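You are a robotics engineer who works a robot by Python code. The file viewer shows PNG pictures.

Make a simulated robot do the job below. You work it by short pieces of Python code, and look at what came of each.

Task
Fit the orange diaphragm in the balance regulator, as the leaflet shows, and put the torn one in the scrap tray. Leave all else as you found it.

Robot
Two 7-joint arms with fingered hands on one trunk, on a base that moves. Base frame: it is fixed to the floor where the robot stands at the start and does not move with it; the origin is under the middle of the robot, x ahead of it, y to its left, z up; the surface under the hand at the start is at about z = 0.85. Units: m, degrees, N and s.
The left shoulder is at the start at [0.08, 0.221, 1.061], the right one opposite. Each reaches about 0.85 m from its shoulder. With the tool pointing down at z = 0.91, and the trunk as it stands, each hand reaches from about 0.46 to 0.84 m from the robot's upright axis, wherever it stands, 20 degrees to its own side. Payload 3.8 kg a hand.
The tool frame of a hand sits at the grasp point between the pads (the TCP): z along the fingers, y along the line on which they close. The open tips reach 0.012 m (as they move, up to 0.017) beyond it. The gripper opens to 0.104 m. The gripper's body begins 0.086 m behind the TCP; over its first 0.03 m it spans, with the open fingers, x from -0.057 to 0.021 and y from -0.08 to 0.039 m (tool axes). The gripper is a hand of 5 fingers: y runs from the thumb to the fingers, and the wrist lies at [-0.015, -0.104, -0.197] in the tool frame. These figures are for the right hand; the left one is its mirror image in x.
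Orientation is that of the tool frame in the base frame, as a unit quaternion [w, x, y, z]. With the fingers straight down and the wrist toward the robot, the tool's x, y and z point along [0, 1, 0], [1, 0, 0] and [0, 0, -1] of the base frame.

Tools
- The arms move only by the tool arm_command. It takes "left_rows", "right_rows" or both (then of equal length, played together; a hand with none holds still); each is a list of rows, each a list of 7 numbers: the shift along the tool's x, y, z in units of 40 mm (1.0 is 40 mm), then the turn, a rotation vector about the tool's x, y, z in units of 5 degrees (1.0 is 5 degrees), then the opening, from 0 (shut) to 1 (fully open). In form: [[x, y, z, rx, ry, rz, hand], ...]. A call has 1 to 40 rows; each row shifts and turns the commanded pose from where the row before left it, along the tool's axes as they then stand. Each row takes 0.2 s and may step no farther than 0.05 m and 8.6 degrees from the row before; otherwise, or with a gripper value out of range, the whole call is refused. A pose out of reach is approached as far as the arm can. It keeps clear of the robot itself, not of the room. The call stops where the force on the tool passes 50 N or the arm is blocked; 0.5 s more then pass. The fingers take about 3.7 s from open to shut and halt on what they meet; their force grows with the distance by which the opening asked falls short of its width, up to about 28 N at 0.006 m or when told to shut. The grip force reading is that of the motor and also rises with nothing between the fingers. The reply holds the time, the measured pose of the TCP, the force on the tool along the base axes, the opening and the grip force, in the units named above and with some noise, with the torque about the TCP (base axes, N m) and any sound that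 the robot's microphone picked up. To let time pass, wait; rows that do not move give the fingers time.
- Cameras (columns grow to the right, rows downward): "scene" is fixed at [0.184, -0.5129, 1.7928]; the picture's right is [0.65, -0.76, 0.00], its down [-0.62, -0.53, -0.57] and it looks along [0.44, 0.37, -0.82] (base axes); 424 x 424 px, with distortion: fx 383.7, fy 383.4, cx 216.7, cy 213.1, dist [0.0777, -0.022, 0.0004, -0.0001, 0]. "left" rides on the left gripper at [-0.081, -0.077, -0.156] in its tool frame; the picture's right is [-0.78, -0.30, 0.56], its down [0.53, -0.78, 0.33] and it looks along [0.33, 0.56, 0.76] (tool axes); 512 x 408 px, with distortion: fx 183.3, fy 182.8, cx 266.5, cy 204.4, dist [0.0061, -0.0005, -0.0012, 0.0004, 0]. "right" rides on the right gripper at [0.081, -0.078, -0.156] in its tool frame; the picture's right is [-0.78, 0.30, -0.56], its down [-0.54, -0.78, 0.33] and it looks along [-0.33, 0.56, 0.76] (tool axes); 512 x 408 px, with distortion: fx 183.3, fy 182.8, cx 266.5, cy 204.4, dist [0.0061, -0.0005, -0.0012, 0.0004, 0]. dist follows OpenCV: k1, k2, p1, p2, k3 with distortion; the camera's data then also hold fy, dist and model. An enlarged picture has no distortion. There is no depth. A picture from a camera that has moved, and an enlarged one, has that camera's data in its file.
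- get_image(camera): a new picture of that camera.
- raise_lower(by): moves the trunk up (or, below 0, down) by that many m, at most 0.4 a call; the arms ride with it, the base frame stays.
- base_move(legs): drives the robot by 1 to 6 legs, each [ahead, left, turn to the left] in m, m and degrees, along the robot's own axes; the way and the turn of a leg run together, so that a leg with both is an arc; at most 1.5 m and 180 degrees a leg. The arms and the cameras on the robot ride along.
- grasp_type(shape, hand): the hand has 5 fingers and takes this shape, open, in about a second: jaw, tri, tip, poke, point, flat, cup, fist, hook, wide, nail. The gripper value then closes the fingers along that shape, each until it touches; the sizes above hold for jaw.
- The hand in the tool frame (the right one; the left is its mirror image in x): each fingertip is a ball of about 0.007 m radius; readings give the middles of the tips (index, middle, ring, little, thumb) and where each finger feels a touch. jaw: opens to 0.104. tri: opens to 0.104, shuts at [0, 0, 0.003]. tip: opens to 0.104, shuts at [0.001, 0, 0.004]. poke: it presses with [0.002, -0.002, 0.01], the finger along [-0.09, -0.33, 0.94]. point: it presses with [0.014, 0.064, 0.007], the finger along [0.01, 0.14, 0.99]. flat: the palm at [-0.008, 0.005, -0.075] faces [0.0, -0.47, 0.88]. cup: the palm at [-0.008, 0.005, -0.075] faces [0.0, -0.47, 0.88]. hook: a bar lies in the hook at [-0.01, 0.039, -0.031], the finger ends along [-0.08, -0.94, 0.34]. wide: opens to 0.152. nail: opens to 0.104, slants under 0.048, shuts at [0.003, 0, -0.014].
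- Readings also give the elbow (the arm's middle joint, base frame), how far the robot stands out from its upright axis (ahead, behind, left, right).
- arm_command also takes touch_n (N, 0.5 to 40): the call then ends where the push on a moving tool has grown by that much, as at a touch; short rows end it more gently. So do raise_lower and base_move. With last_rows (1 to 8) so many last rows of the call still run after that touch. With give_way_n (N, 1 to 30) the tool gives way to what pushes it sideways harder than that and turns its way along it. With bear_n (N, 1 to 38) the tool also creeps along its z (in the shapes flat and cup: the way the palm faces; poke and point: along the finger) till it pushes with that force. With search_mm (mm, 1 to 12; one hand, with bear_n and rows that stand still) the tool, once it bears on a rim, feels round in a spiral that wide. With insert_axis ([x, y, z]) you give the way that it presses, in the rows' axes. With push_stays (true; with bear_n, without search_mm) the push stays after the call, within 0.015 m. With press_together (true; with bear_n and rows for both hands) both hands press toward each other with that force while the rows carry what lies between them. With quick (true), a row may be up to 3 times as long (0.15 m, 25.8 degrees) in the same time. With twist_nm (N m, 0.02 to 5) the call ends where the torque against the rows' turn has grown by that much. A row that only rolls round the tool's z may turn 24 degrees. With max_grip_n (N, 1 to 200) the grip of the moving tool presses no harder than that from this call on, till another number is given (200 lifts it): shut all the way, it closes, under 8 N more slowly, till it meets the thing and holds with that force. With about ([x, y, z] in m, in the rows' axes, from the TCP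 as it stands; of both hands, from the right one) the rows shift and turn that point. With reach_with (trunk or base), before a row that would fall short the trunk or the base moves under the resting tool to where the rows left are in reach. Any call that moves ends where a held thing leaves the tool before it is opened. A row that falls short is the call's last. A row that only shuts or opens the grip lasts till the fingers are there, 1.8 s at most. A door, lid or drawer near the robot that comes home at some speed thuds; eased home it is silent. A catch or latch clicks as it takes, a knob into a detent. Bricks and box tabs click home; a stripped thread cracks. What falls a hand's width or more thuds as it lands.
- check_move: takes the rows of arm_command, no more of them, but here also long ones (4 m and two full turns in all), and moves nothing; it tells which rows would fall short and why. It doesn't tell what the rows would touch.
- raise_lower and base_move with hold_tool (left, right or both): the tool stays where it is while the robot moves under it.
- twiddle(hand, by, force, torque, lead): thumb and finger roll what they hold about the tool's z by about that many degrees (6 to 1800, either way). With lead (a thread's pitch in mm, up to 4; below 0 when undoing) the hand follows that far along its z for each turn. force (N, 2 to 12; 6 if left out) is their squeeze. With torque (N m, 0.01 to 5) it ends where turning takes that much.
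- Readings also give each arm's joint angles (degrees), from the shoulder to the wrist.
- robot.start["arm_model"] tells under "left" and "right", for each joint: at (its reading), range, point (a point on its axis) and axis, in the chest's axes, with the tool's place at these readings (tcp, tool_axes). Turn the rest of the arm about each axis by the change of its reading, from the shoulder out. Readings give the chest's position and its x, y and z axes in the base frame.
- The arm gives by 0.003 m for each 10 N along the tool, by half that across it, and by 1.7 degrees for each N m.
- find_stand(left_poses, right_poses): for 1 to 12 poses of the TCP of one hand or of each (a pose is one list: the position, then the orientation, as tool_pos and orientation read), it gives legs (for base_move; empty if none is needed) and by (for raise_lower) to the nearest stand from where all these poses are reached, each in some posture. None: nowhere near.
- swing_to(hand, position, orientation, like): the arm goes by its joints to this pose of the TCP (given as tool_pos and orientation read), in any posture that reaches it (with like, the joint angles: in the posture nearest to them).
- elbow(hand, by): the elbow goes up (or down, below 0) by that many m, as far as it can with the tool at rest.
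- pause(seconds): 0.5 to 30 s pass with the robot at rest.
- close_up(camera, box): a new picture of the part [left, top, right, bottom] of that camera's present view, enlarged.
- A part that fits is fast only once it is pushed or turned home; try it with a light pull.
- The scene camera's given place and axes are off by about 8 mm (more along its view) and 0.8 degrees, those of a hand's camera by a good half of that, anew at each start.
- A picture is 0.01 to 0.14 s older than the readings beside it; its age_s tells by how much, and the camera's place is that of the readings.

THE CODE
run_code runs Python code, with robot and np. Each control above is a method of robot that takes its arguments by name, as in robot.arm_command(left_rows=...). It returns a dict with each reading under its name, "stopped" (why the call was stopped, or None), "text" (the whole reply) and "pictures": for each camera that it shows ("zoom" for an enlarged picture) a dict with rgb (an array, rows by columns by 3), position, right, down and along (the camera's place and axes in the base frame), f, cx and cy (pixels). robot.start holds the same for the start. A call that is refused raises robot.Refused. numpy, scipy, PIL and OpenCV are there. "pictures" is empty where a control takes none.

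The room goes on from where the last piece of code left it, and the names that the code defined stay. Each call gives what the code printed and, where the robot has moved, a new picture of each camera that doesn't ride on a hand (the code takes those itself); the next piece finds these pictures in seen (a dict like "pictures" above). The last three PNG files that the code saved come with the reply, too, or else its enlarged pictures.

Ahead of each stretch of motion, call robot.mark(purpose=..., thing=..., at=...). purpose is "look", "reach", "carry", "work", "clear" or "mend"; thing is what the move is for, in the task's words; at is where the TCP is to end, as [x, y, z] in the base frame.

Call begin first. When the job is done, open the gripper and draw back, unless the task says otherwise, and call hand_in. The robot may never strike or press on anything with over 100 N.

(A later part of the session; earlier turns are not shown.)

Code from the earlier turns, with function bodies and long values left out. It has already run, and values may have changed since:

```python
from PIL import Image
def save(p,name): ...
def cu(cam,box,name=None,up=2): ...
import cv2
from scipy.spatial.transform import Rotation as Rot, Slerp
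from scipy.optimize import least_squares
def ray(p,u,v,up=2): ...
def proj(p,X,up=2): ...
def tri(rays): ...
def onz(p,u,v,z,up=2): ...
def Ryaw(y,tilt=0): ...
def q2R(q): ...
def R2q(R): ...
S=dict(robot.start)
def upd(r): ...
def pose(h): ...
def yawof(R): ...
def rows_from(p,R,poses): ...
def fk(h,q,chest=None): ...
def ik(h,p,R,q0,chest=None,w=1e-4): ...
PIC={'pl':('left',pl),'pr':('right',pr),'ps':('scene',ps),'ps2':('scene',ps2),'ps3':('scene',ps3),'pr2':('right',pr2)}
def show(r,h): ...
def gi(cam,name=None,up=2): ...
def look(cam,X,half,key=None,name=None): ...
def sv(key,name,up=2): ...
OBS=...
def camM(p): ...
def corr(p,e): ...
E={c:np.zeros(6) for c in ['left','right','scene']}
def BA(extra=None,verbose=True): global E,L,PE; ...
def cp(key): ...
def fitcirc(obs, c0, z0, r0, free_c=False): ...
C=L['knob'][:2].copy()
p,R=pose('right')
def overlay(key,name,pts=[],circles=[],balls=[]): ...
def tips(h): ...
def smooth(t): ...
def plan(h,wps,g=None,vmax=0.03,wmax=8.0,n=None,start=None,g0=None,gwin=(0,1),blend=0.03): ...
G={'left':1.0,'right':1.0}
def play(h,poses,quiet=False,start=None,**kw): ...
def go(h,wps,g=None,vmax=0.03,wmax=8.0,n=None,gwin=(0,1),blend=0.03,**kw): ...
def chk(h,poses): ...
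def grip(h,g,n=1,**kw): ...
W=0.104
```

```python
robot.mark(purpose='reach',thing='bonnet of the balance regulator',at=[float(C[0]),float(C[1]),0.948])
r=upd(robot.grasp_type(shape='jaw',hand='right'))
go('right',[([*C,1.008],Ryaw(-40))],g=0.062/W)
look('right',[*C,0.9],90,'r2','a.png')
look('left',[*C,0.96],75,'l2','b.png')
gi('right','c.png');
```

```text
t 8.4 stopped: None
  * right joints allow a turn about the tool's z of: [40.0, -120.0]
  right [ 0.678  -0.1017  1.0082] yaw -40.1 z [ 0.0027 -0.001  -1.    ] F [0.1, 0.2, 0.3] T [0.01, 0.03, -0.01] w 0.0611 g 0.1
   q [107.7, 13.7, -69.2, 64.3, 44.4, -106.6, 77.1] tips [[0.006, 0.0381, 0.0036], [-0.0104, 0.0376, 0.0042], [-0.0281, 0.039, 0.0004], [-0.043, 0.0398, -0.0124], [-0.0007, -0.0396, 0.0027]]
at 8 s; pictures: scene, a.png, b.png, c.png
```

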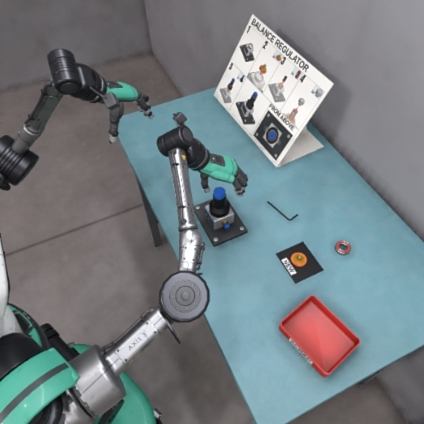

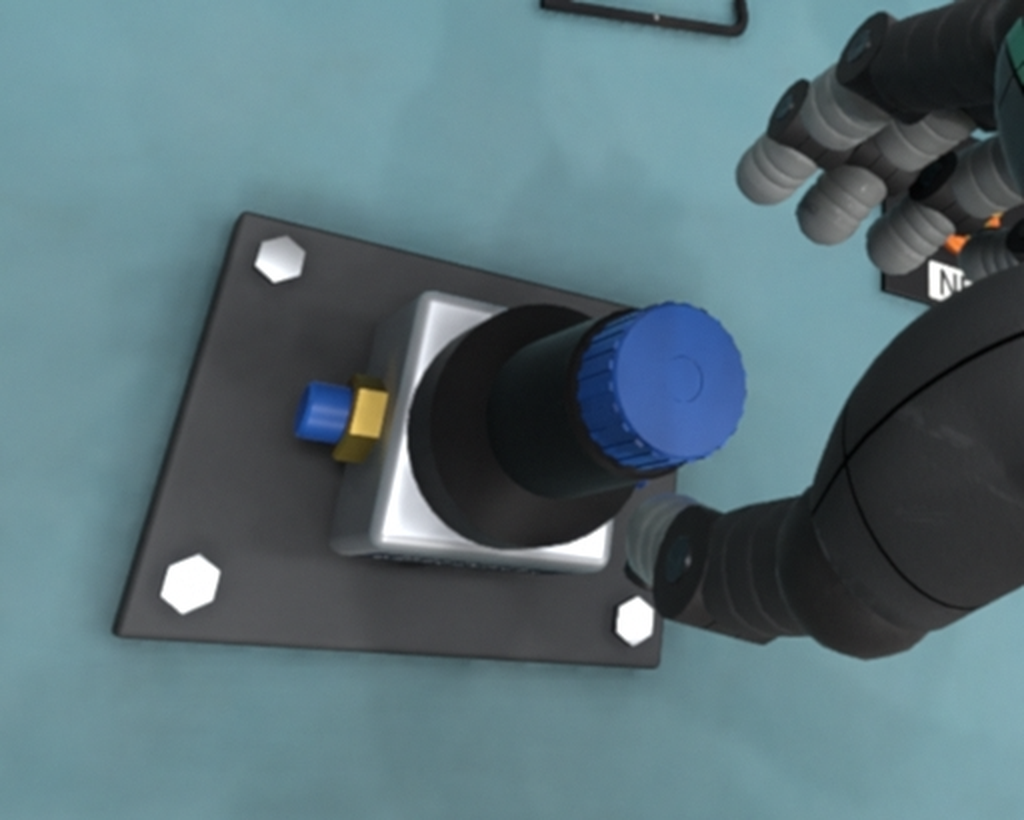

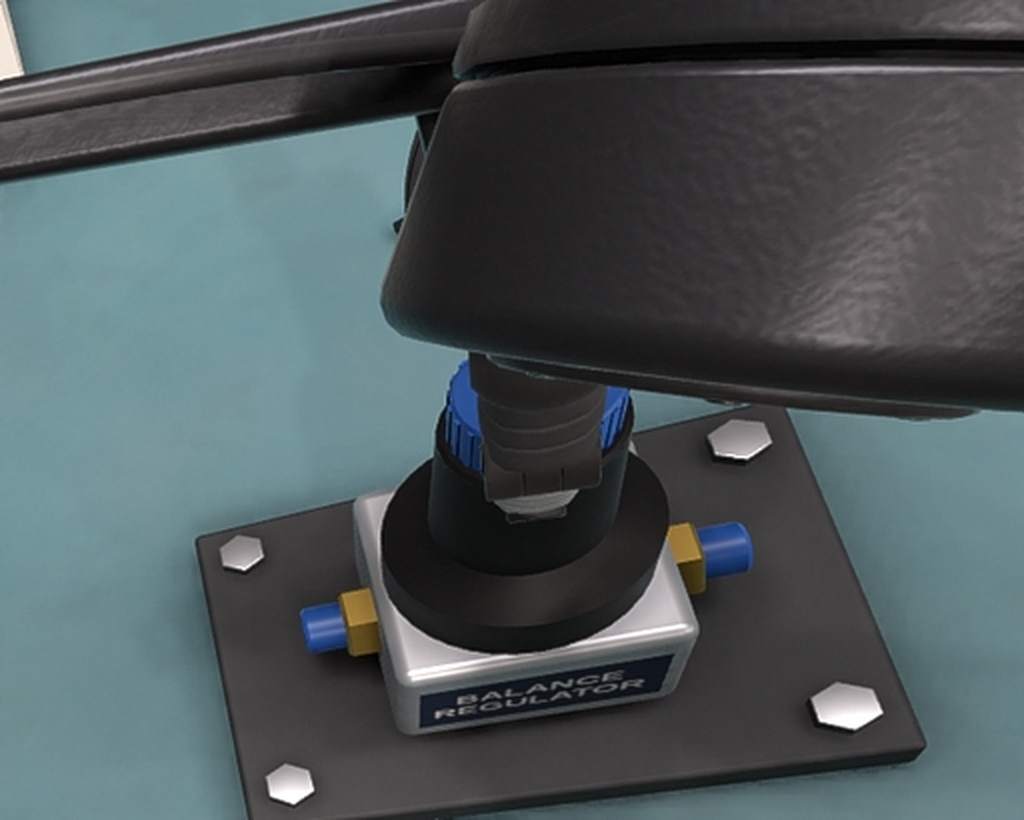

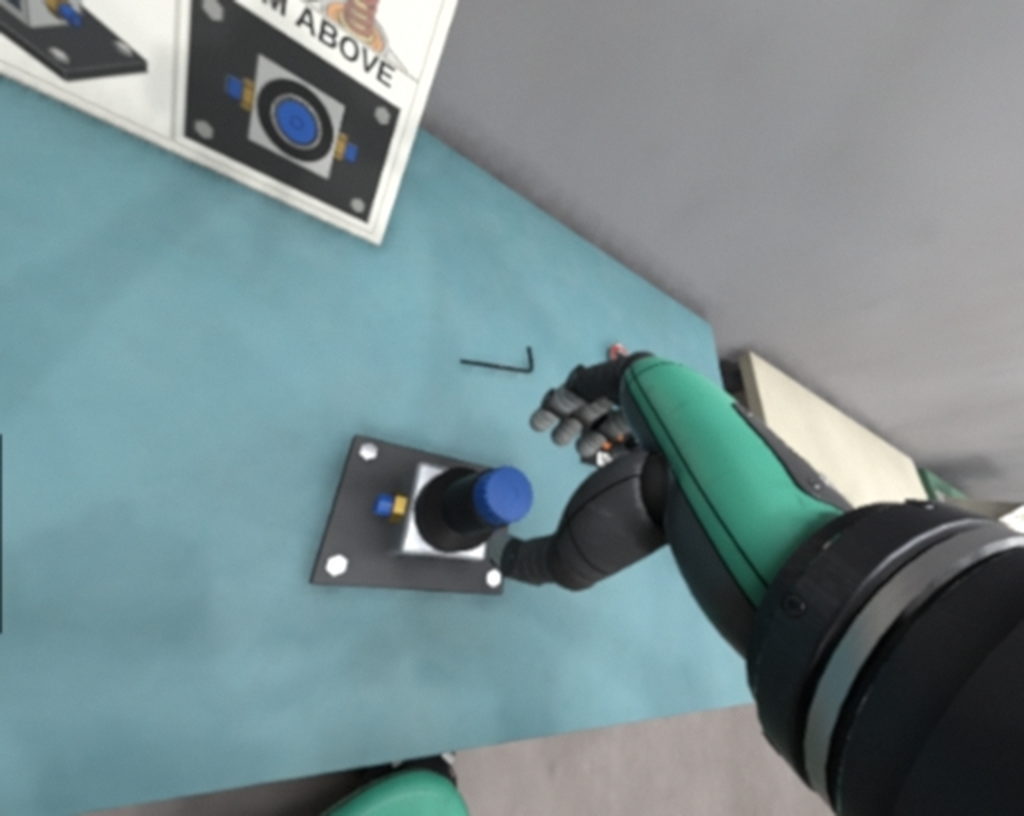

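```python
PIC['r2_leaf']=('right',cu('right',[80,0,230,120],'a.png'))
PIC['s_reg2']=('scene',cu('scene',[180,168,260,248],'b.png'))
OBS['r2']=dict(knob=(685,378),A=(280,258),C=(635,621),D=(190.5,584),n1=(929,260),n2=(929,297))
BA()
for k in ['r2_leaf','s_reg2']:
    print(k,{n:proj(cp(k),L[n]).round(1).tolist() for n in (['f0','f1','f2','f3','f4'] if k=='r2_leaf' else ['knob','B','C','D'])})
overlay('r2','c.png',balls=[(t,0.007) for t in tips('right')])
```

```text
pl {'knob': 0.1, 'A': 0.2, 'B': 0.1, 'C': 0.2, 'D': 0.2}
pr {'knob': 1.6, 'B': 0.3, 'C': 0.4, 'D': 1.0}
ps2 {'knob': 0.3}
r1 {'knob': 0.9, 'A': 0.5, 'B': 0.8, 'C': 0.1, 'D': 0.3}
s_reg {'B': 0.4, 'D': 0.6}
ps {'n1': 0.7, 'n2': 0.5, 'n3': 1.4, 'n4': 1.1, 'stem': 1.2}
s_card {'n1': 0.5, 'n2': 0.5, 'n3': 0.4, 'n4': 0.4, 'stem': 0.7, 'k1': 0.9, 'k2': 0.6, 'brg': 0.6}
pr2 {'n1': 0.5, 'n2': 0.5, 'n3': 0.4, 'n4': 0.9, 'stem': 1.0, 'k1': 1.1, 'k2': 0.4, 'brg': 0.8}
r1_card {'n1': 0.6, 'n2': 0.1, 'n3': 0.5, 'n4': 0.7, 'stem': 0.7, 'k1': 1.6, 'k2': 0.3, 'brg': 0.3}
r1_leaf {'f0': 0.3, 'f1': 0.2, 'f2': 0.6, 'f3': 0.5, 'f4': 0.4, 'tl': 0.6, 'tr': 0.5, 'bl': 0.5}
r_leaf {'f0': 0.6, 'f1': 0.3, 'f2': 0.8, 'f3': 0.3, 'f4': 0.4, 'tr': 0.6}
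s_leaf {'f0': 0.3, 'f1': 0.7, 'f2': 0.4, 'f3': 0.5, 'f4': 0.2, 'tl': 0.2, 'tr': 0.7, 'bl': 0.4}
s_leaf2 {'f0': 0.4, 'f1': 0.5, 'f2': 0.7, 'f3': 0.4, 'f4': 0.3}
l_leaf {'f0': 0.2, 'f1': 0.2, 'f2': 0.1, 'f3': 0.2, 'f4': 0.7, 'tl': 0.4, 'bl': 0.7}
r2 {'knob': 0.7, 'A': 0.3, 'C': 0.7, 'D': 0.7, 'n1': 0.2, 'n2': 1.3}
left [-0.0006  0.0006  0.0005] [ 0.107  -0.2524 -0.4679]
right [-0.0053 -0.001  -0.0038] [-0.0516  0.1119 -0.4263]
scene [-0.0029 -0.0044  0.0059] [-0.0026 -0.1075  0.207 ]
A [ 0.739  -0.057   0.8587] [0.0006 0.0006 0.0025]
B [ 0.6896 -0.1708  0.8587] [0.0006 0.0006 0.0025]
C [ 0.6125 -0.1373  0.8587] [0.0006 0.0005 0.0025]
D [ 0.662  -0.0235  0.8587] [0.0006 0.0006 0.0025]
bl [1.1025 0.2901 0.8446] [0.0043 0.003  0.0043]
brg [ 0.825  -0.4217  0.8525] [0.001  0.0009 0.0027]
f0 [ 1.014  -0.0377  0.9021] [0.0016 0.001  0.0028]
f1 [1.0521 0.0091 0.9354] [0.0018 0.0011 0.0028]
f2 [ 1.0125 -0.0973  0.9359] [0.0015 0.0009 0.0027]
f3 [ 0.9766 -0.0842  0.8684] [0.0015 0.0009 0.0028]
f4 [1.015  0.0222 0.8691] [0.0019 0.0011 0.0029]
k1 [ 0.7731 -0.3257  0.8455] [0.0009 0.0008 0.0026]
k2 [ 0.7334 -0.4169  0.8458] [0.0009 0.0009 0.0026]
knob [ 0.6758 -0.097   0.9833] [0.0005 0.0005 0.0024]
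n1 [ 0.6986 -0.3203  0.8459] [0.0008 0.0007 0.0026]
n2 [ 0.6838 -0.3138  0.8459] [0.0008 0.0007 0.0026]
n3 [ 0.6637 -0.3602  0.8461] [0.0008 0.0007 0.0026]
n4 [ 0.6785 -0.3665  0.8462] [0.0008 0.0008 0.0026]
stem [ 0.7156 -0.3489  0.8675] [0.0008 0.0007 0.0026]
tl [1.24   0.2365 1.1079] [0.003  0.0019 0.0028]
tr [ 1.0956 -0.1576  1.1079] [0.0018 0.001  0.0026]
cost 25.19424341502726
r2_leaf {'f0': [464.5, 410.0], 'f1': [182.3, 25.9], 'f2': [755.7, 383.3], 'f3': [670.5, 691.7], 'f4': [150.0, 436.2]}
s_reg2 {'knob': [417.5, 245.4], 'B': [656.6, 636.4], 'C': [379.2, 753.8], 'D': [186.5, 416.2]}
at 8 s; pictures: a.png, b.png, c.png
```

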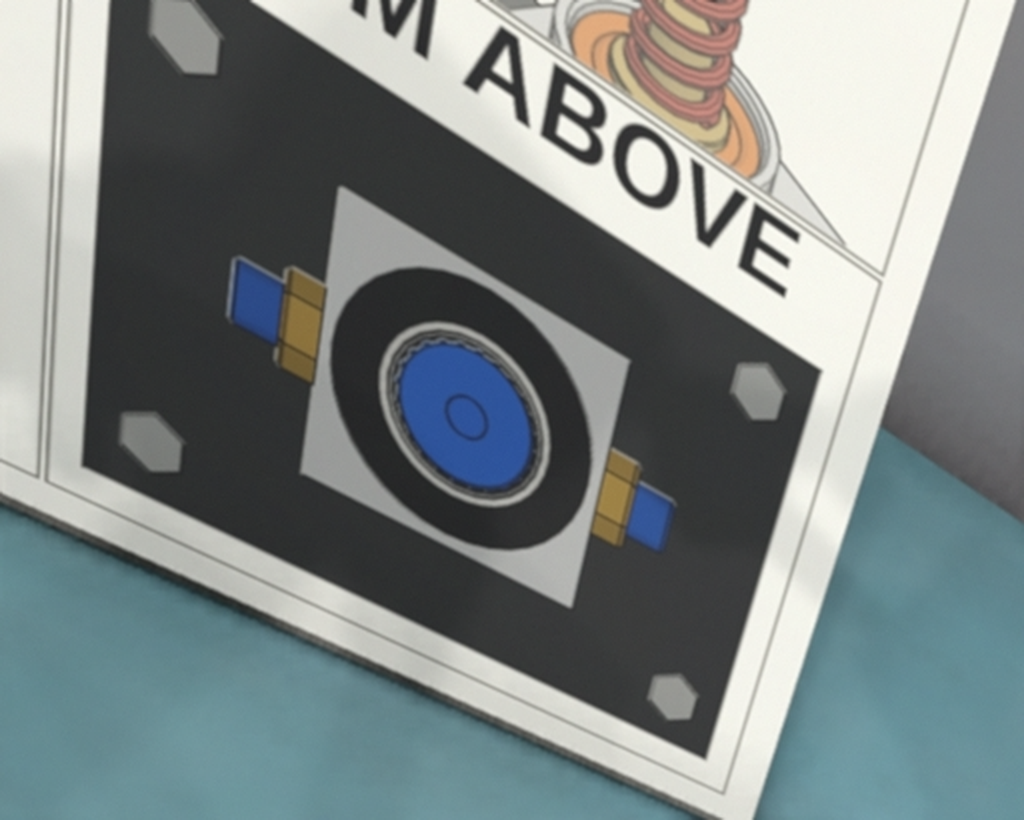

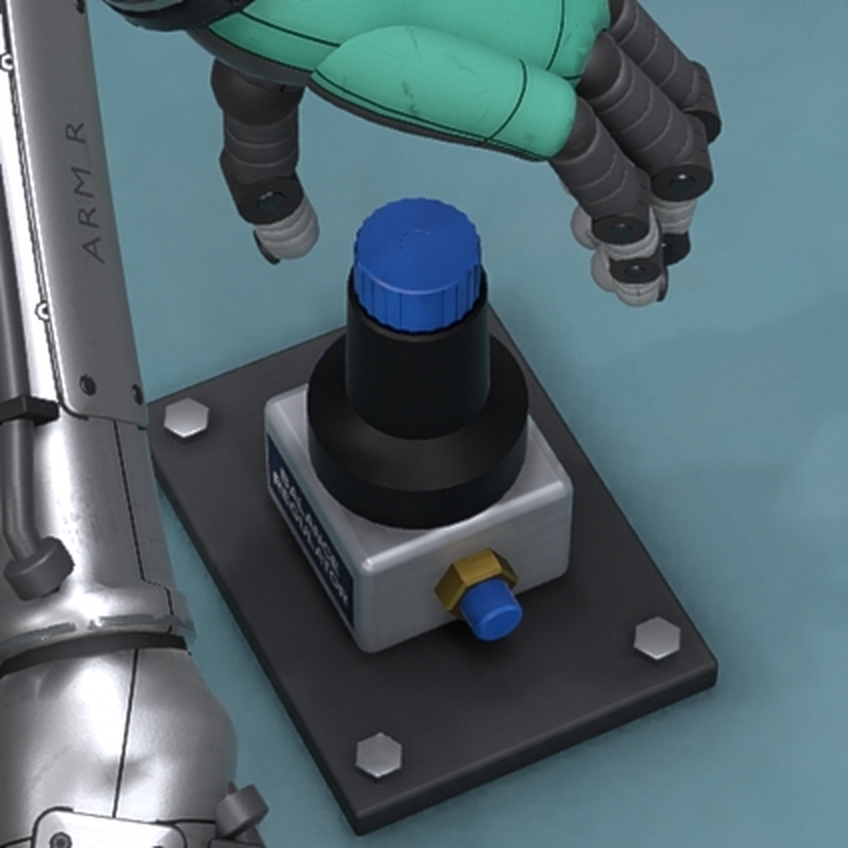

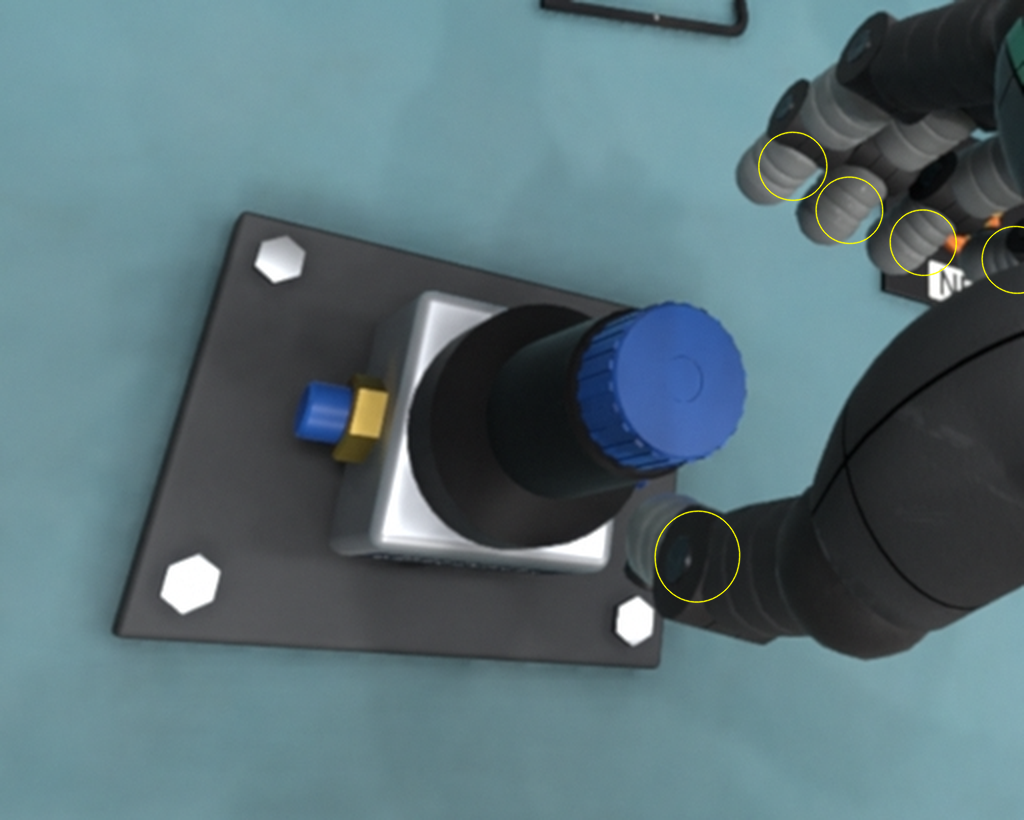

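```python
OBS['r2_leaf']=dict(f0=(466.5,417),f1=(185,35),f2=(758,391),f3=(672.5,697),f4=(152,442))
OBS['s_reg2']=dict(knob=(418,245),B=(657,636),C=(379,754),D=(187,416))
T2=tips('right')
FO=[('r2',T2[0],(768,174),6),('r2',T2[1],(829,212),6),('r2',T2[2],(898,242),6),('s_reg2',T2[4],(291,231),4)]
def extra(Lm,e):
    res=[]
    for k,X,uv,s in FO:
        c,p=PIC[k]; res+=list((proj(corr(p,e[c]),X)-uv)/s)
    return res
BA(verbose=False); print(L['knob'],E)
BA(extra)
overlay('r2','a.png',balls=[(t,0.007) for t in T2]);overlay('s_reg2','b.png',balls=[(t,0.007) for t in T2]);overlay('l2','c.png',balls=[(t,0.007) for t in T2])
for k in ['r2','r2_leaf']: print({a:b for a,b in PIC[k][1].items() if a!='rgb'})
```

```text
cost 27.802216561824988
[ 0.6756 -0.0968  0.9831] {'left': array([-0.0007,  0.0007,  0.0005,  0.0014, -0.0042, -0.0074]), 'right': array([-0.0054, -0.0009, -0.0039, -0.0011,  0.0014, -0.0072]), 'scene': array([-0.0024, -0.0046,  0.0066, -0.0004, -0.0026,  0.004 ])}
pl {'knob': 0.1, 'A': 0.2, 'B': 0.1, 'C': 0.0, 'D': 0.0}
pr {'knob': 1.4, 'B': 0.4, 'C': 0.5, 'D': 1.0}
ps2 {'knob': 0.5}
r1 {'knob': 1.0, 'A': 0.5, 'B': 0.9, 'C': 0.2, 'D': 0.3}
s_reg {'B': 0.3, 'D': 0.7}
ps {'n1': 0.7, 'n2': 0.6, 'n3': 1.4, 'n4': 1.1, 'stem': 1.2}
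s_card {'n1': 0.4, 'n2': 0.5, 'n3': 0.4, 'n4': 0.4, 'stem': 0.7, 'k1': 1.0, 'k2': 0.6, 'brg': 0.6}
pr2 {'n1': 0.5, 'n2': 0.5, 'n3': 0.5, 'n4': 1.0, 'stem': 1.0, 'k1': 1.1, 'k2': 0.4, 'brg': 0.9}
r1_card {'n1': 0.6, 'n2': 0.1, 'n3': 0.4, 'n4': 0.7, 'stem': 0.7, 'k1': 1.6, 'k2': 0.4, 'brg': 0.3}
r1_leaf {'f0': 0.2, 'f1': 0.3, 'f2': 0.4, 'f3': 0.4, 'f4': 0.6, 'tl': 0.6, 'tr': 0.6, 'bl': 0.4}
r_leaf {'f0': 0.7, 'f1': 0.3, 'f2': 0.6, 'f3': 0.3, 'f4': 0.5, 'tr': 0.7}
s_leaf {'f0': 0.2, 'f1': 0.7, 'f2': 0.5, 'f3': 0.5, 'f4': 0.1, 'tl': 0.2, 'tr': 0.7, 'bl': 0.4}
s_leaf2 {'f0': 0.4, 'f1': 0.6, 'f2': 1.2, 'f3': 0.3, 'f4': 0.6}
l_leaf {'f0': 0.2, 'f1': 0.4, 'f2': 0.4, 'f3': 0.5, 'f4': 0.5, 'tl': 0.4, 'bl': 0.7}
r2 {'knob': 0.7, 'A': 0.4, 'C': 0.6, 'D': 0.7, 'n1': 0.3, 'n2': 1.2}
r2_leaf {'f0': 0.2, 'f1': 0.2, 'f2': 0.7, 'f3': 0.1, 'f4': 0.4}
s_reg2 {'knob': 0.2, 'B': 0.2, 'C': 0.4, 'D': 0.3}
left [-0.0038 -0.001  -0.0043] [ 0.1019 -0.261  -0.4497]
right [-0.0019 -0.0027 -0.0088] [-0.0404  0.0763 -0.4106]
scene [-0.0029 -0.0076  0.0016] [ 0.0012 -0.1359  0.2105]
A [ 0.7385 -0.0568  0.8647] [0.0005 0.0005 0.0011]
B [ 0.6891 -0.1706  0.8647] [0.0005 0.0005 0.0011]
C [ 0.612  -0.1371  0.8647] [0.0005 0.0005 0.0011]
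D [ 0.6615 -0.0233  0.8648] [0.0005 0.0005 0.0011]
bl [1.101  0.2898 0.8512] [0.0039 0.0026 0.0034]
brg [ 0.8243 -0.4212  0.8587] [0.0009 0.0008 0.0015]
f0 [ 1.013  -0.0376  0.9082] [0.0011 0.0007 0.0014]
f1 [1.0512 0.0093 0.9414] [0.0013 0.0008 0.0014]
f2 [ 1.0112 -0.0973  0.9421] [0.001  0.0008 0.0013]
f3 [ 0.9754 -0.0841  0.8747] [0.001  0.0007 0.0014]
f4 [1.0142 0.0224 0.8752] [0.0013 0.0008 0.0016]
k1 [ 0.7724 -0.3253  0.8518] [0.0008 0.0007 0.0013]
k2 [ 0.7328 -0.4165  0.852 ] [0.0008 0.0007 0.0013]
knob [ 0.6753 -0.0969  0.9894] [0.0004 0.0004 0.001 ]
n1 [ 0.698  -0.32    0.8521] [0.0007 0.0006 0.0013]
n2 [ 0.6832 -0.3135  0.8521] [0.0006 0.0006 0.0013]
n3 [ 0.6631 -0.3598  0.8524] [0.0007 0.0006 0.0013]
n4 [ 0.6779 -0.3661  0.8525] [0.0007 0.0007 0.0013]
stem [ 0.715  -0.3486  0.8737] [0.0007 0.0006 0.0013]
tl [1.2385 0.2362 1.1139] [0.0027 0.0016 0.0016]
tr [ 1.0944 -0.1575  1.1139] [0.0015 0.0009 0.0014]
cost 34.97368902312478
{'position': array([0.6716, 0.0106, 1.1636]), 'right': array([-0.2765, -0.7842,  0.5555]), 'down': array([-0.9371,  0.092 , -0.3366]), 'along': array([ 0.2128, -0.6137, -0.7603]), 'f': 520.3, 'cx': 373.4, 'cy': 69.3, 'age_s': 0.023}
{'position': array([0.6716, 0.0106, 1.1636]), 'right': array([-0.2765, -0.7842,  0.5555]), 'down': array([-0.9371,  0.092 , -0.3366]), 'along': array([ 0.2128, -0.6137, -0.7603]), 'f': 629.8, 'cx': 636.5, 'cy': 697.0, 'age_s': 0.023}
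at 8 s; pictures: a.png, b.png, c.png
```

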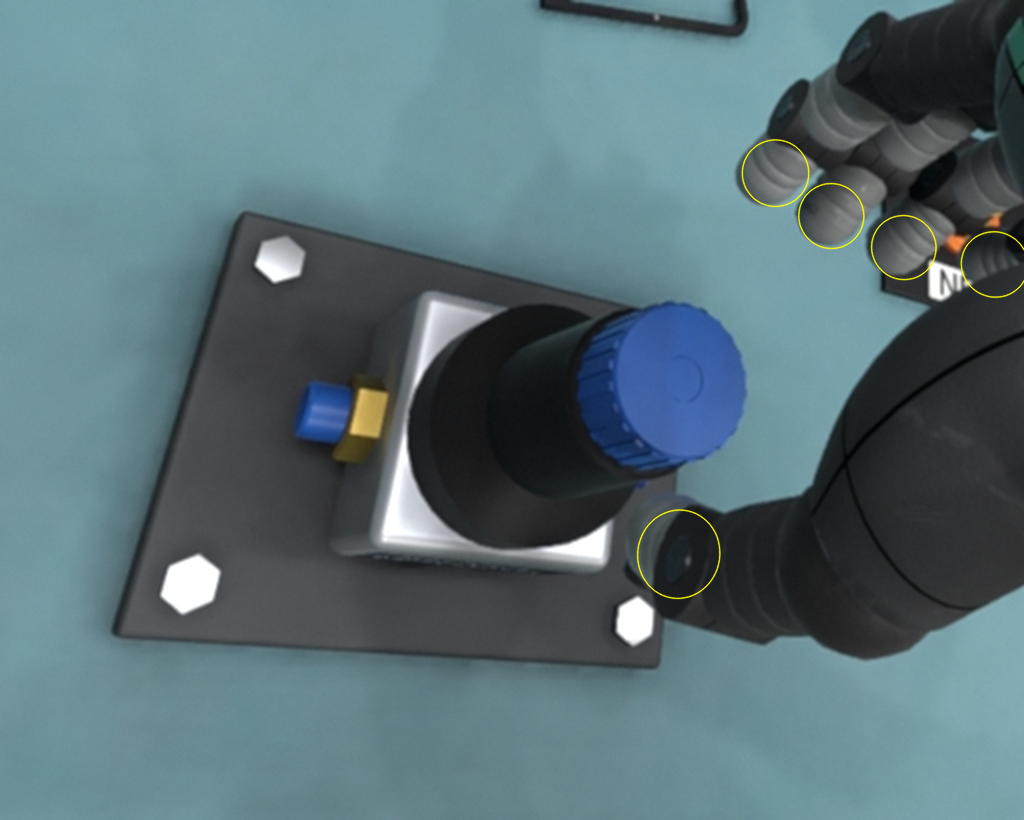

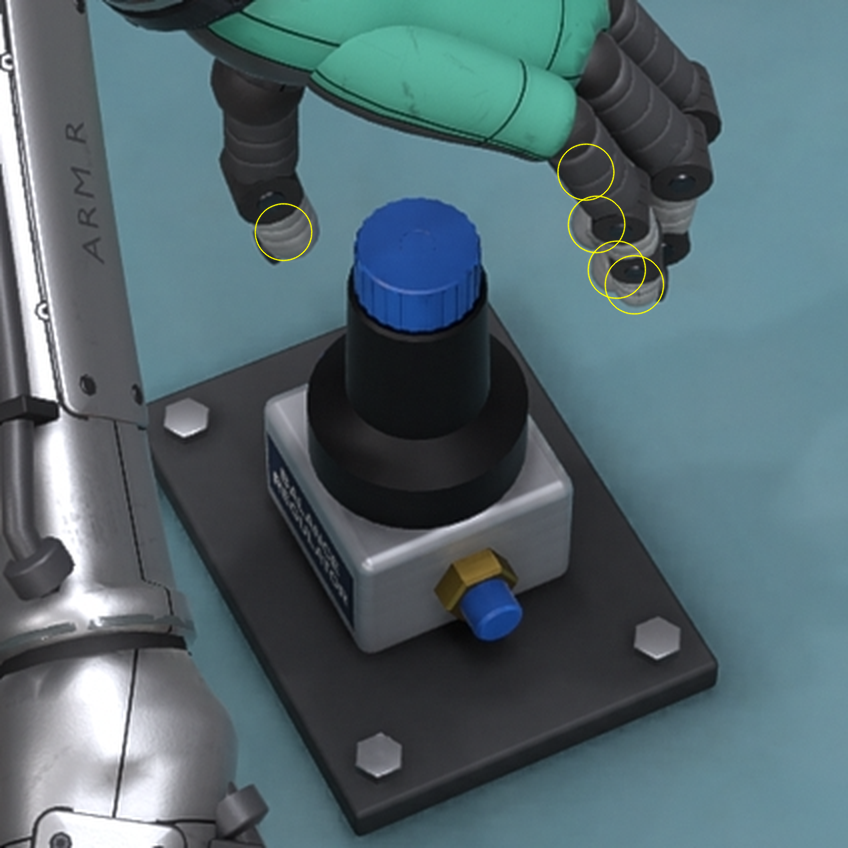

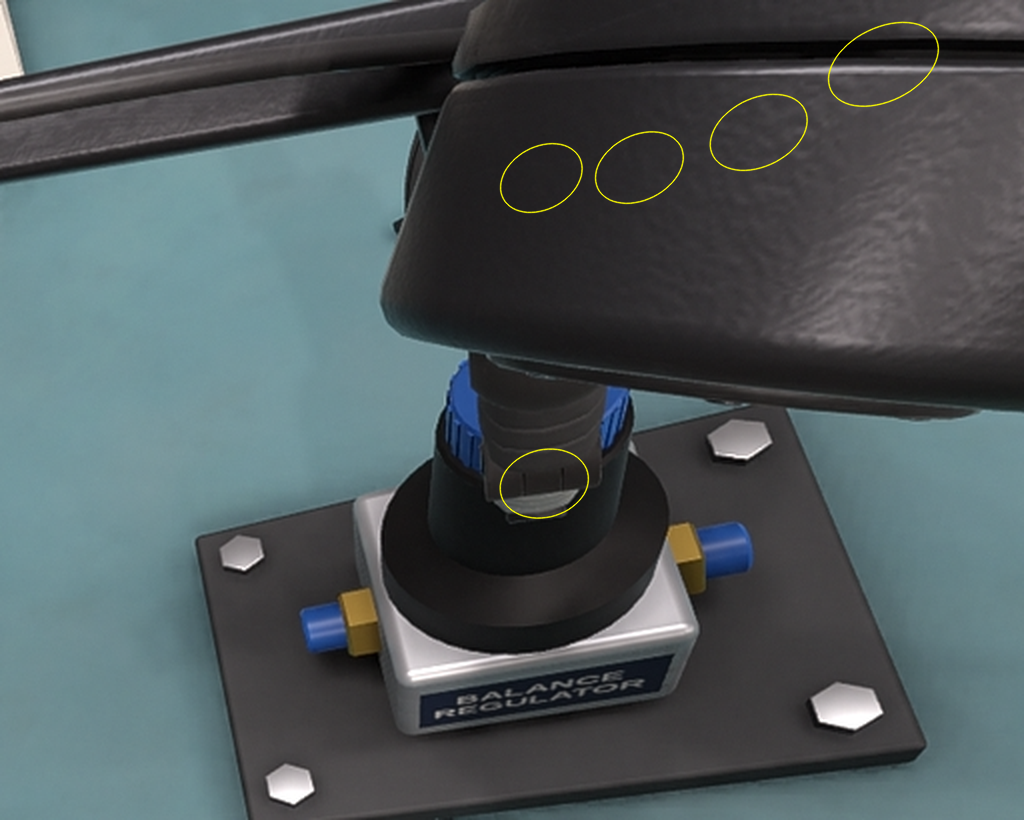

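```python
C=L['knob'][:2].copy()
OFF=np.array([-0.0018,0,0])
def bp(yaw,z,c=None):
    R=Ryaw(yaw); c=C if c is None else c
    return (np.array([c[0],c[1],z])-R@OFF,R)
robot.mark(purpose='reach',thing='bonnet of the balance regulator',at=bp(-40,0.958)[0].tolist())
go('right',[bp(-40,0.992),bp(-40,0.958)],g=0.052/W,vmax=0.012)
r=grip('right',0.027/W)
look('right',[*C,0.93],90,'r3','a.png')
PIC['s3']=('scene',cu('scene',[180,168,260,248],'b.png'))
```

```text
t 10.8 stopped: None
  * right joints allow a turn about the tool's z of: [40.0, -130.0]
  right [ 0.6795 -0.0973  0.9582] yaw -40.1 z [ 0.0045 -0.0001 -1.    ] F [0.6, -0.4, -0.3] T [0.01, 0.0, -0.01] w 0.0519 g 0.0
   q [103.6, 15.3, -72.0, 68.2, 44.1, -103.9, 81.4] tips [[0.0053, 0.033, 0.0035], [-0.0113, 0.034, 0.0042], [-0.0285, 0.0332, 0.0001], [-0.043, 0.0351, -0.012], [0.0001, -0.0338, 0.0023]]
t 11.9 stopped: None
  * left_mean force: [0.1, -0.1, 0.2]
  * right_mean force: [-1.85, 1.33, 0.0]
  * right_touch: [[0.0039, 0.0178, 0.0047], [-0.0091, 0.0177, 0.0028], -, -, [0.0004, -0.0169, 0.0012]]
  * right joints allow a turn about the tool's z of: [40.0, -130.0]
  right [ 0.677  -0.0941  0.9591] yaw -39.7 z [ 0.0053 -0.0019 -1.    ] F [-3.0, 3.6, -0.1] T [0.01, -0.09, 0.09] w 0.0286 g 22.2
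   q [103.5, 15.3, -72.0, 68.5, 44.2, -104.0, 81.5] tips [[0.006, 0.0211, 0.0051], [-0.0114, 0.0212, 0.0031], [-0.0277, 0.0192, 0.0004], [-0.042, 0.0222, -0.0113], [0.0007, -0.0225, 0.0022]]
at 12 s; pictures: scene, a.png, b.png
```

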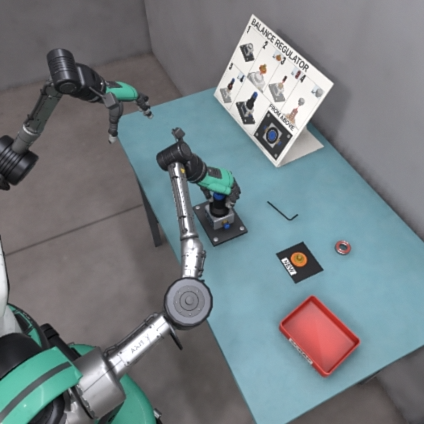

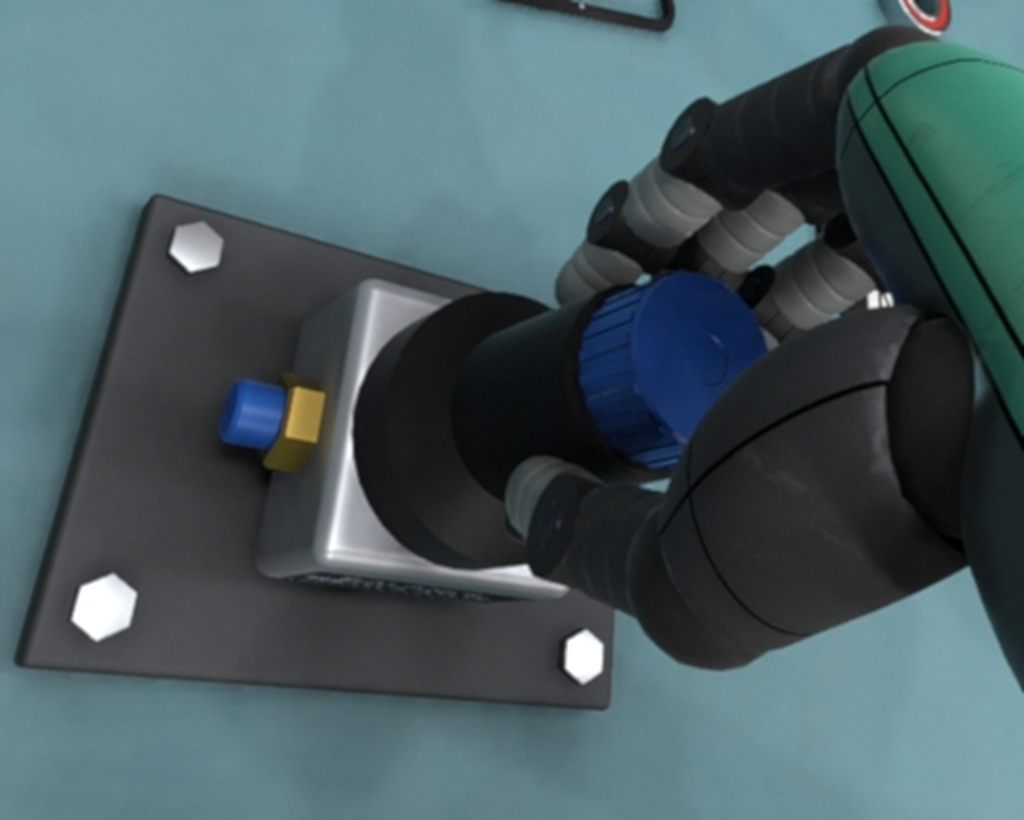

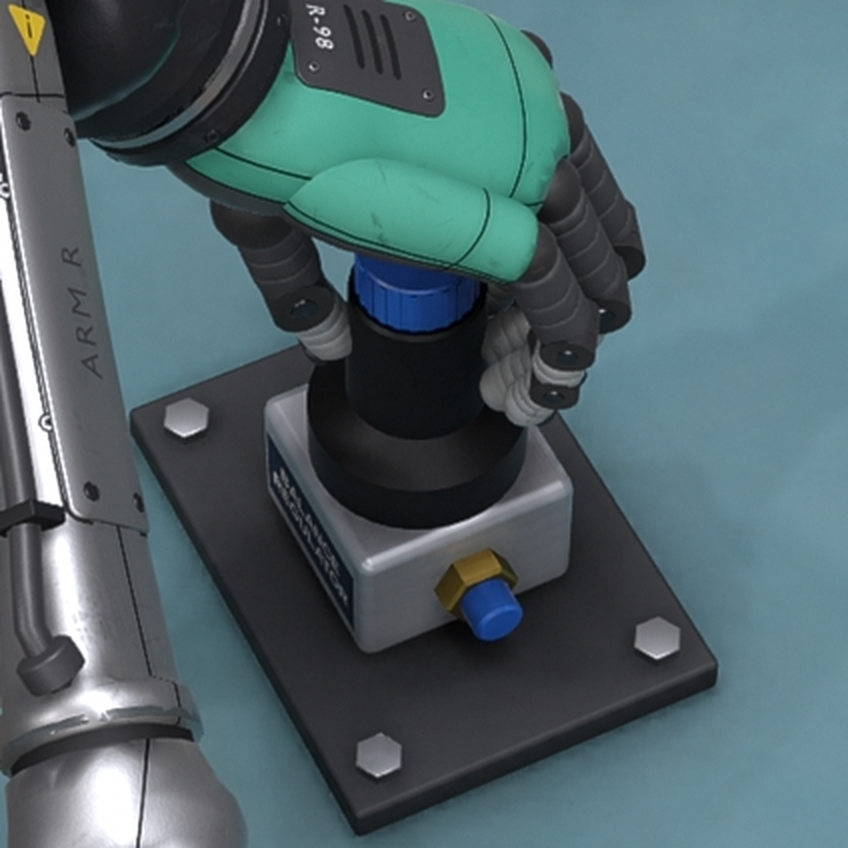

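```python
import re,json
def cmdpose(h,n=6):
    Y=[]
    p,R=pose(h)
    for i in range(n):
        d=R.T@(np.ones(3)*0.001*i/n)
        t=robot.check_move(**{h+'_rows':[[*(d/0.04).tolist(),0,0,0,G[h]]]})['text']
        a=np.array(json.loads(re.search(r'base frame\): (\[\[.*?\]\])',t).group(1)))
        Y.append(a-R@d)
    Y=np.mean(Y,0); T=np.array(S[h+'_fingertips'])
    # orientation from long shifts
    ax=[]
    for k in range(3):
        d=np.zeros(3);d[k]=2.0
        t=robot.check_move(**{h+'_rows':[[*(d/0.04).tolist(),0,0,0,G[h]]]})['text']
        a=np.array(json.loads(re.search(r'base frame\): (\[\[.*?\]\])',t).group(1)))
        ax.append((a-Y).mean(0)/2)
    U,_,Vt=np.linalg.svd(np.array(ax).T); Rc=U@Vt
    return (Y-T@Rc.T).mean(0),Rc,np.linalg.norm(ax,axis=1)
pc,Rc,nn=cmdpose('right'); print(pc,yawof(Rc),Rc[:,2],nn); print(pose('right')[0])
OBS['r3']=dict(knob=(714,358),A=(196,246),C=(584,657),D=(105,607))
BA(extra,False); print(L['knob'],PE['r3'],PE['r2'])
p,R=pose('right'); print(R.T@(np.r_[L['knob'][:2],p[2]]-p))
```

```text
Traceback (most recent call last):
  File "code21", line 21, in <module>
    pc,Rc,nn=cmdpose('right'); print(pc,yawof(Rc),Rc[:,2],nn); print(pose('right')[0])
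             ~~~~~~~^^^^^^^^^
  File "code21", line 16, in cmdpose
    t=robot.check_move(**{h+'_rows':[[*(d/0.04).tolist(),0,0,0,G[h]]]})['text']
      ~~~~~~~~~~~~~~~~^^^^^^^^^^^^^^^^^^^^^^^^^^^^^^^^^^^^^^^^^^^^^^^^^
Refused: 50.0 is not a number from -37.5 to 37.5
at 12 s; pictures: scene
```

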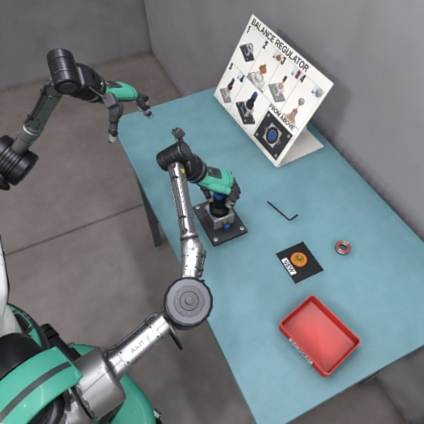

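```python
def cmdpose(h,n=4):
    Y=[]
    p,R=pose(h)
    def ft(d):
        t=robot.check_move(**{h+'_rows':[[*(d/0.04).tolist(),0,0,0,G[h]]]})['text']
        return np.array(json.loads(re.search(r'base frame\): (\[\[.*?\]\])',t).group(1)))
    for i in range(n):
        d=R.T@(np.ones(3)*0.001*i/n); Y.append(ft(d)-R@d)
    Y=np.mean(Y,0); T=np.array(S[h+'_fingertips'])
    ax=[(ft(np.eye(3)[k]*1.0)-Y).mean(0) for k in range(3)]
    U,_,Vt=np.linalg.svd(np.array(ax).T); Rc=U@Vt
    assert np.abs(np.linalg.norm(ax,axis=1)-1).max()<0.01
    return (Y-T@Rc.T).mean(0),Rc
pc,Rc=cmdpose('right'); print(pc,yawof(Rc),Rc[:,2]); print(pose('right')[0])
OBS['r3']=dict(knob=(714,358),A=(196,246),C=(584,657),D=(105,607))
BA(extra,False); print(L['knob'],PE['r3'],PE['r2'])
p,R=pose('right'); print(R.T@(np.r_[L['knob'][:2],p[2]]-p))
```

```text
[ 0.6778 -0.0965  0.9591] -40.142740271529306 [ 0.0013 -0.0008 -1.    ]
[ 0.677  -0.0941  0.9591]
cost 47.92440209614347
[ 0.6747 -0.0968  0.9904] [-0.0003 -0.0001  0.0002  0.0008 -0.0005  0.0002] [ 0.0003  0.0001 -0.     -0.0001  0.0016 -0.0006]
[-0.0035 -0.     -0.    ]
at 12 s; pictures: scene
```

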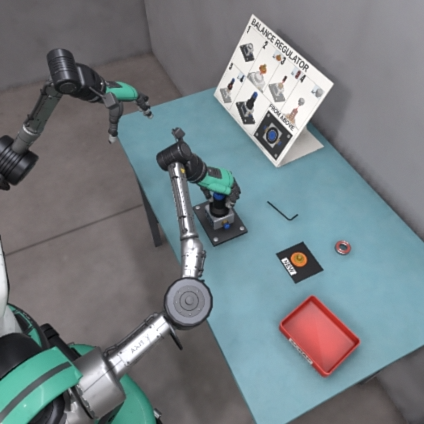

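```python
CMD={'right':(pc,Rc),'left':cmdpose('left')}
def play(h,poses,quiet=False,**kw):
    rows=rows_from(*CMD[h],poses)
    r=upd(robot.arm_command(**{h+'_rows':rows},**kw)); G[h]=poses[-1][2]
    if r['stopped'] or any(k in kw for k in ['bear_n','give_way_n','search_mm','reach_with']) or 'short' in r['text']:
        CMD[h]=cmdpose(h)
    else: CMD[h]=(np.array(poses[-1][0]),poses[-1][1])
    if not quiet: show(r,h); print('   cmd',CMD[h][0],'yaw %.1f'%yawof(CMD[h][1]))
    return r
def go(h,wps,g=None,vmax=0.03,wmax=8.0,n=None,gwin=(0,1),blend=0.03,**kw):
    return play(h,plan(h,wps,g,vmax,wmax,n,start=CMD[h],gwin=gwin,blend=blend),**kw)
def chk(h,poses): print(robot.check_move(**{h+'_rows':rows_from(*CMD[h],poses)})['text'].split('\n')[0])
C=np.array([0.6755,-0.0968]); OFF=np.array([-0.0026,0.0006,0])
def turn_poses(y0,y1,z0,z1,g,wmax=8.4):
    N=int(np.ceil(abs(y1-y0)/wmax+1))
    w=np.minimum(1,np.minimum(np.arange(1,N+1),np.arange(N,0,-1))/2.0); s=np.cumsum(w)/w.sum()
    return [(*bp(y0+(y1-y0)*t,z0+(z1-z0)*t),g) for t in s]
GB=0.020/W
robot.mark(purpose='work',thing='unscrew the bonnet of the balance regulator',at=bp(80,0.960)[0].tolist())
r=play('right',[(*bp(-40,0.959),GB)]+turn_poses(-40,-10,0.959,0.9592,GB,5),twist_nm=2.0)
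look('right',[*C,0.93],90,'r4','a.png')
look('left',[*C,0.92],62,'l4','b.png');
```

```text
t 14.0 stopped: None
  * right_touch: [[0.0028, 0.0176, 0.0044], [-0.0107, 0.0185, 0.0029], -, -, [0.0034, -0.0161, 0.0029]]
  * right joints allow a turn about the tool's z of: [70.0, -100.0]
  right [ 0.675  -0.0943  0.9594] yaw -10.7 z [ 0.001  -0.0044 -1.    ] F [-2.7, -0.8, 0.6] T [-0.05, -0.03, -0.25] w 0.0257 g 26.9
   q [100.3, 24.6, -68.2, 79.0, 49.8, -90.4, 57.3] tips [[0.0031, 0.0222, 0.0043], [-0.0126, 0.0218, 0.0023], [-0.027, 0.0179, 0.0003], [-0.0422, 0.0198, -0.0115], [0.0045, -0.0198, 0.0025]]
   cmd [ 0.6754 -0.0941  0.9592] yaw -10.0
at 14 s; pictures: scene, a.png, b.png
```

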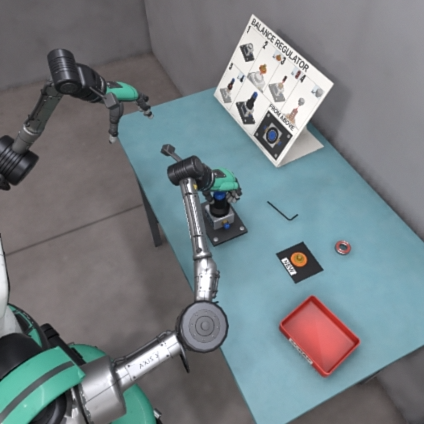

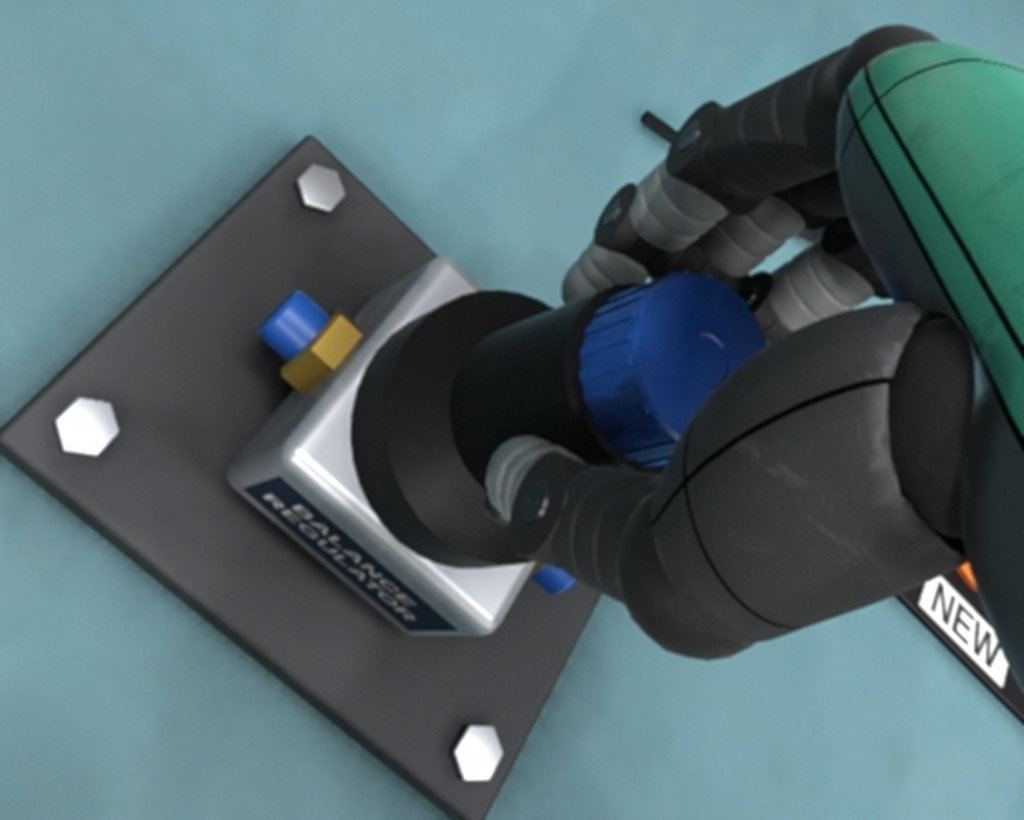

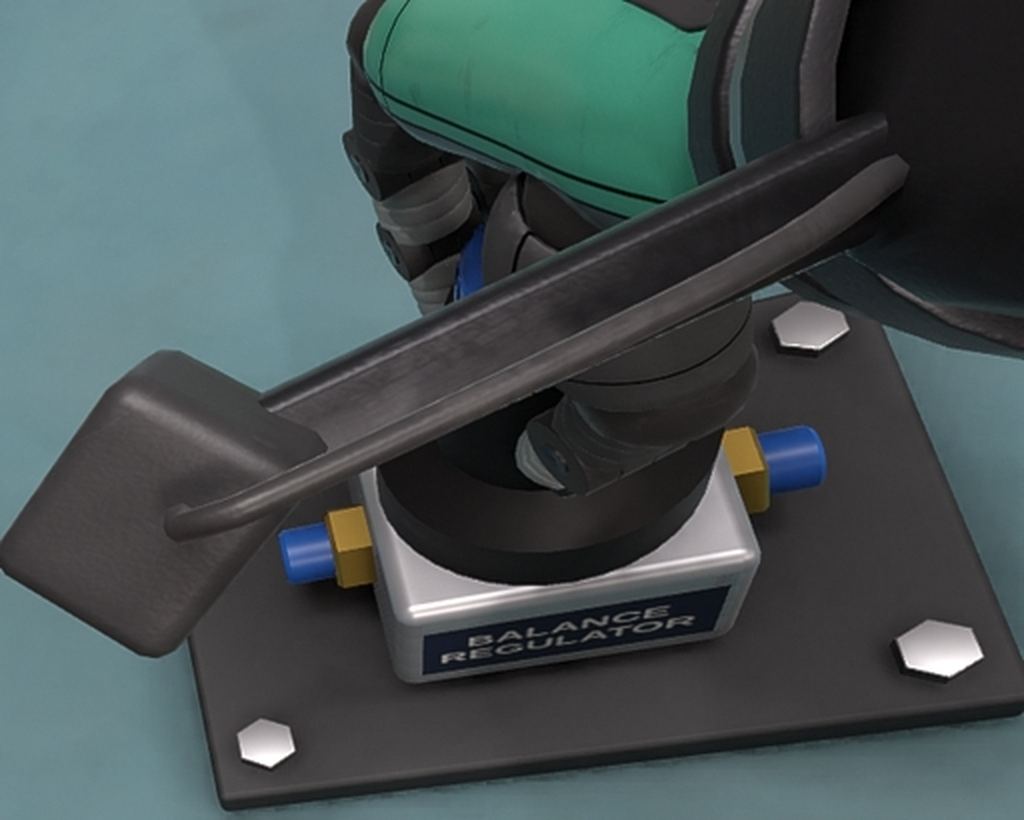

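```python
r=play('right',turn_poses(-10,80,0.9592,0.9598,0.023/W),twist_nm=1.5)
look('right',[*C,0.93],90,'r5','a.png')
look('left',[*C,0.92],62,'l5','b.png');
```

```text
t 16.9 stopped: None
  * right_touch: [[0.0057, 0.0173, 0.002], [-0.0101, 0.0181, 0.0027], -, -, [0.0001, -0.0176, 0.0016]]
  * right joints allow a turn about the tool's z of: [160.0, -10.0]
  right [ 0.6733 -0.0983  0.96  ] yaw 79.9 z [-0.0018  0.0022 -1.    ] F [-0.8, -1.5, 0.1] T [-0.02, 0.05, -0.05] w 0.0287 g 26.3
   q [99.9, 17.6, -54.0, 44.4, 92.4, -89.6, -54.2] tips [[0.0057, 0.0207, 0.0024], [-0.011, 0.0233, 0.0032], [-0.027, 0.0179, 0.0003], [-0.0422, 0.0198, -0.0115], [0.0018, -0.0222, 0.0024]]
   cmd [ 0.6728 -0.0969  0.9598] yaw 80.0
at 17 s; pictures: scene, a.png, b.png
```

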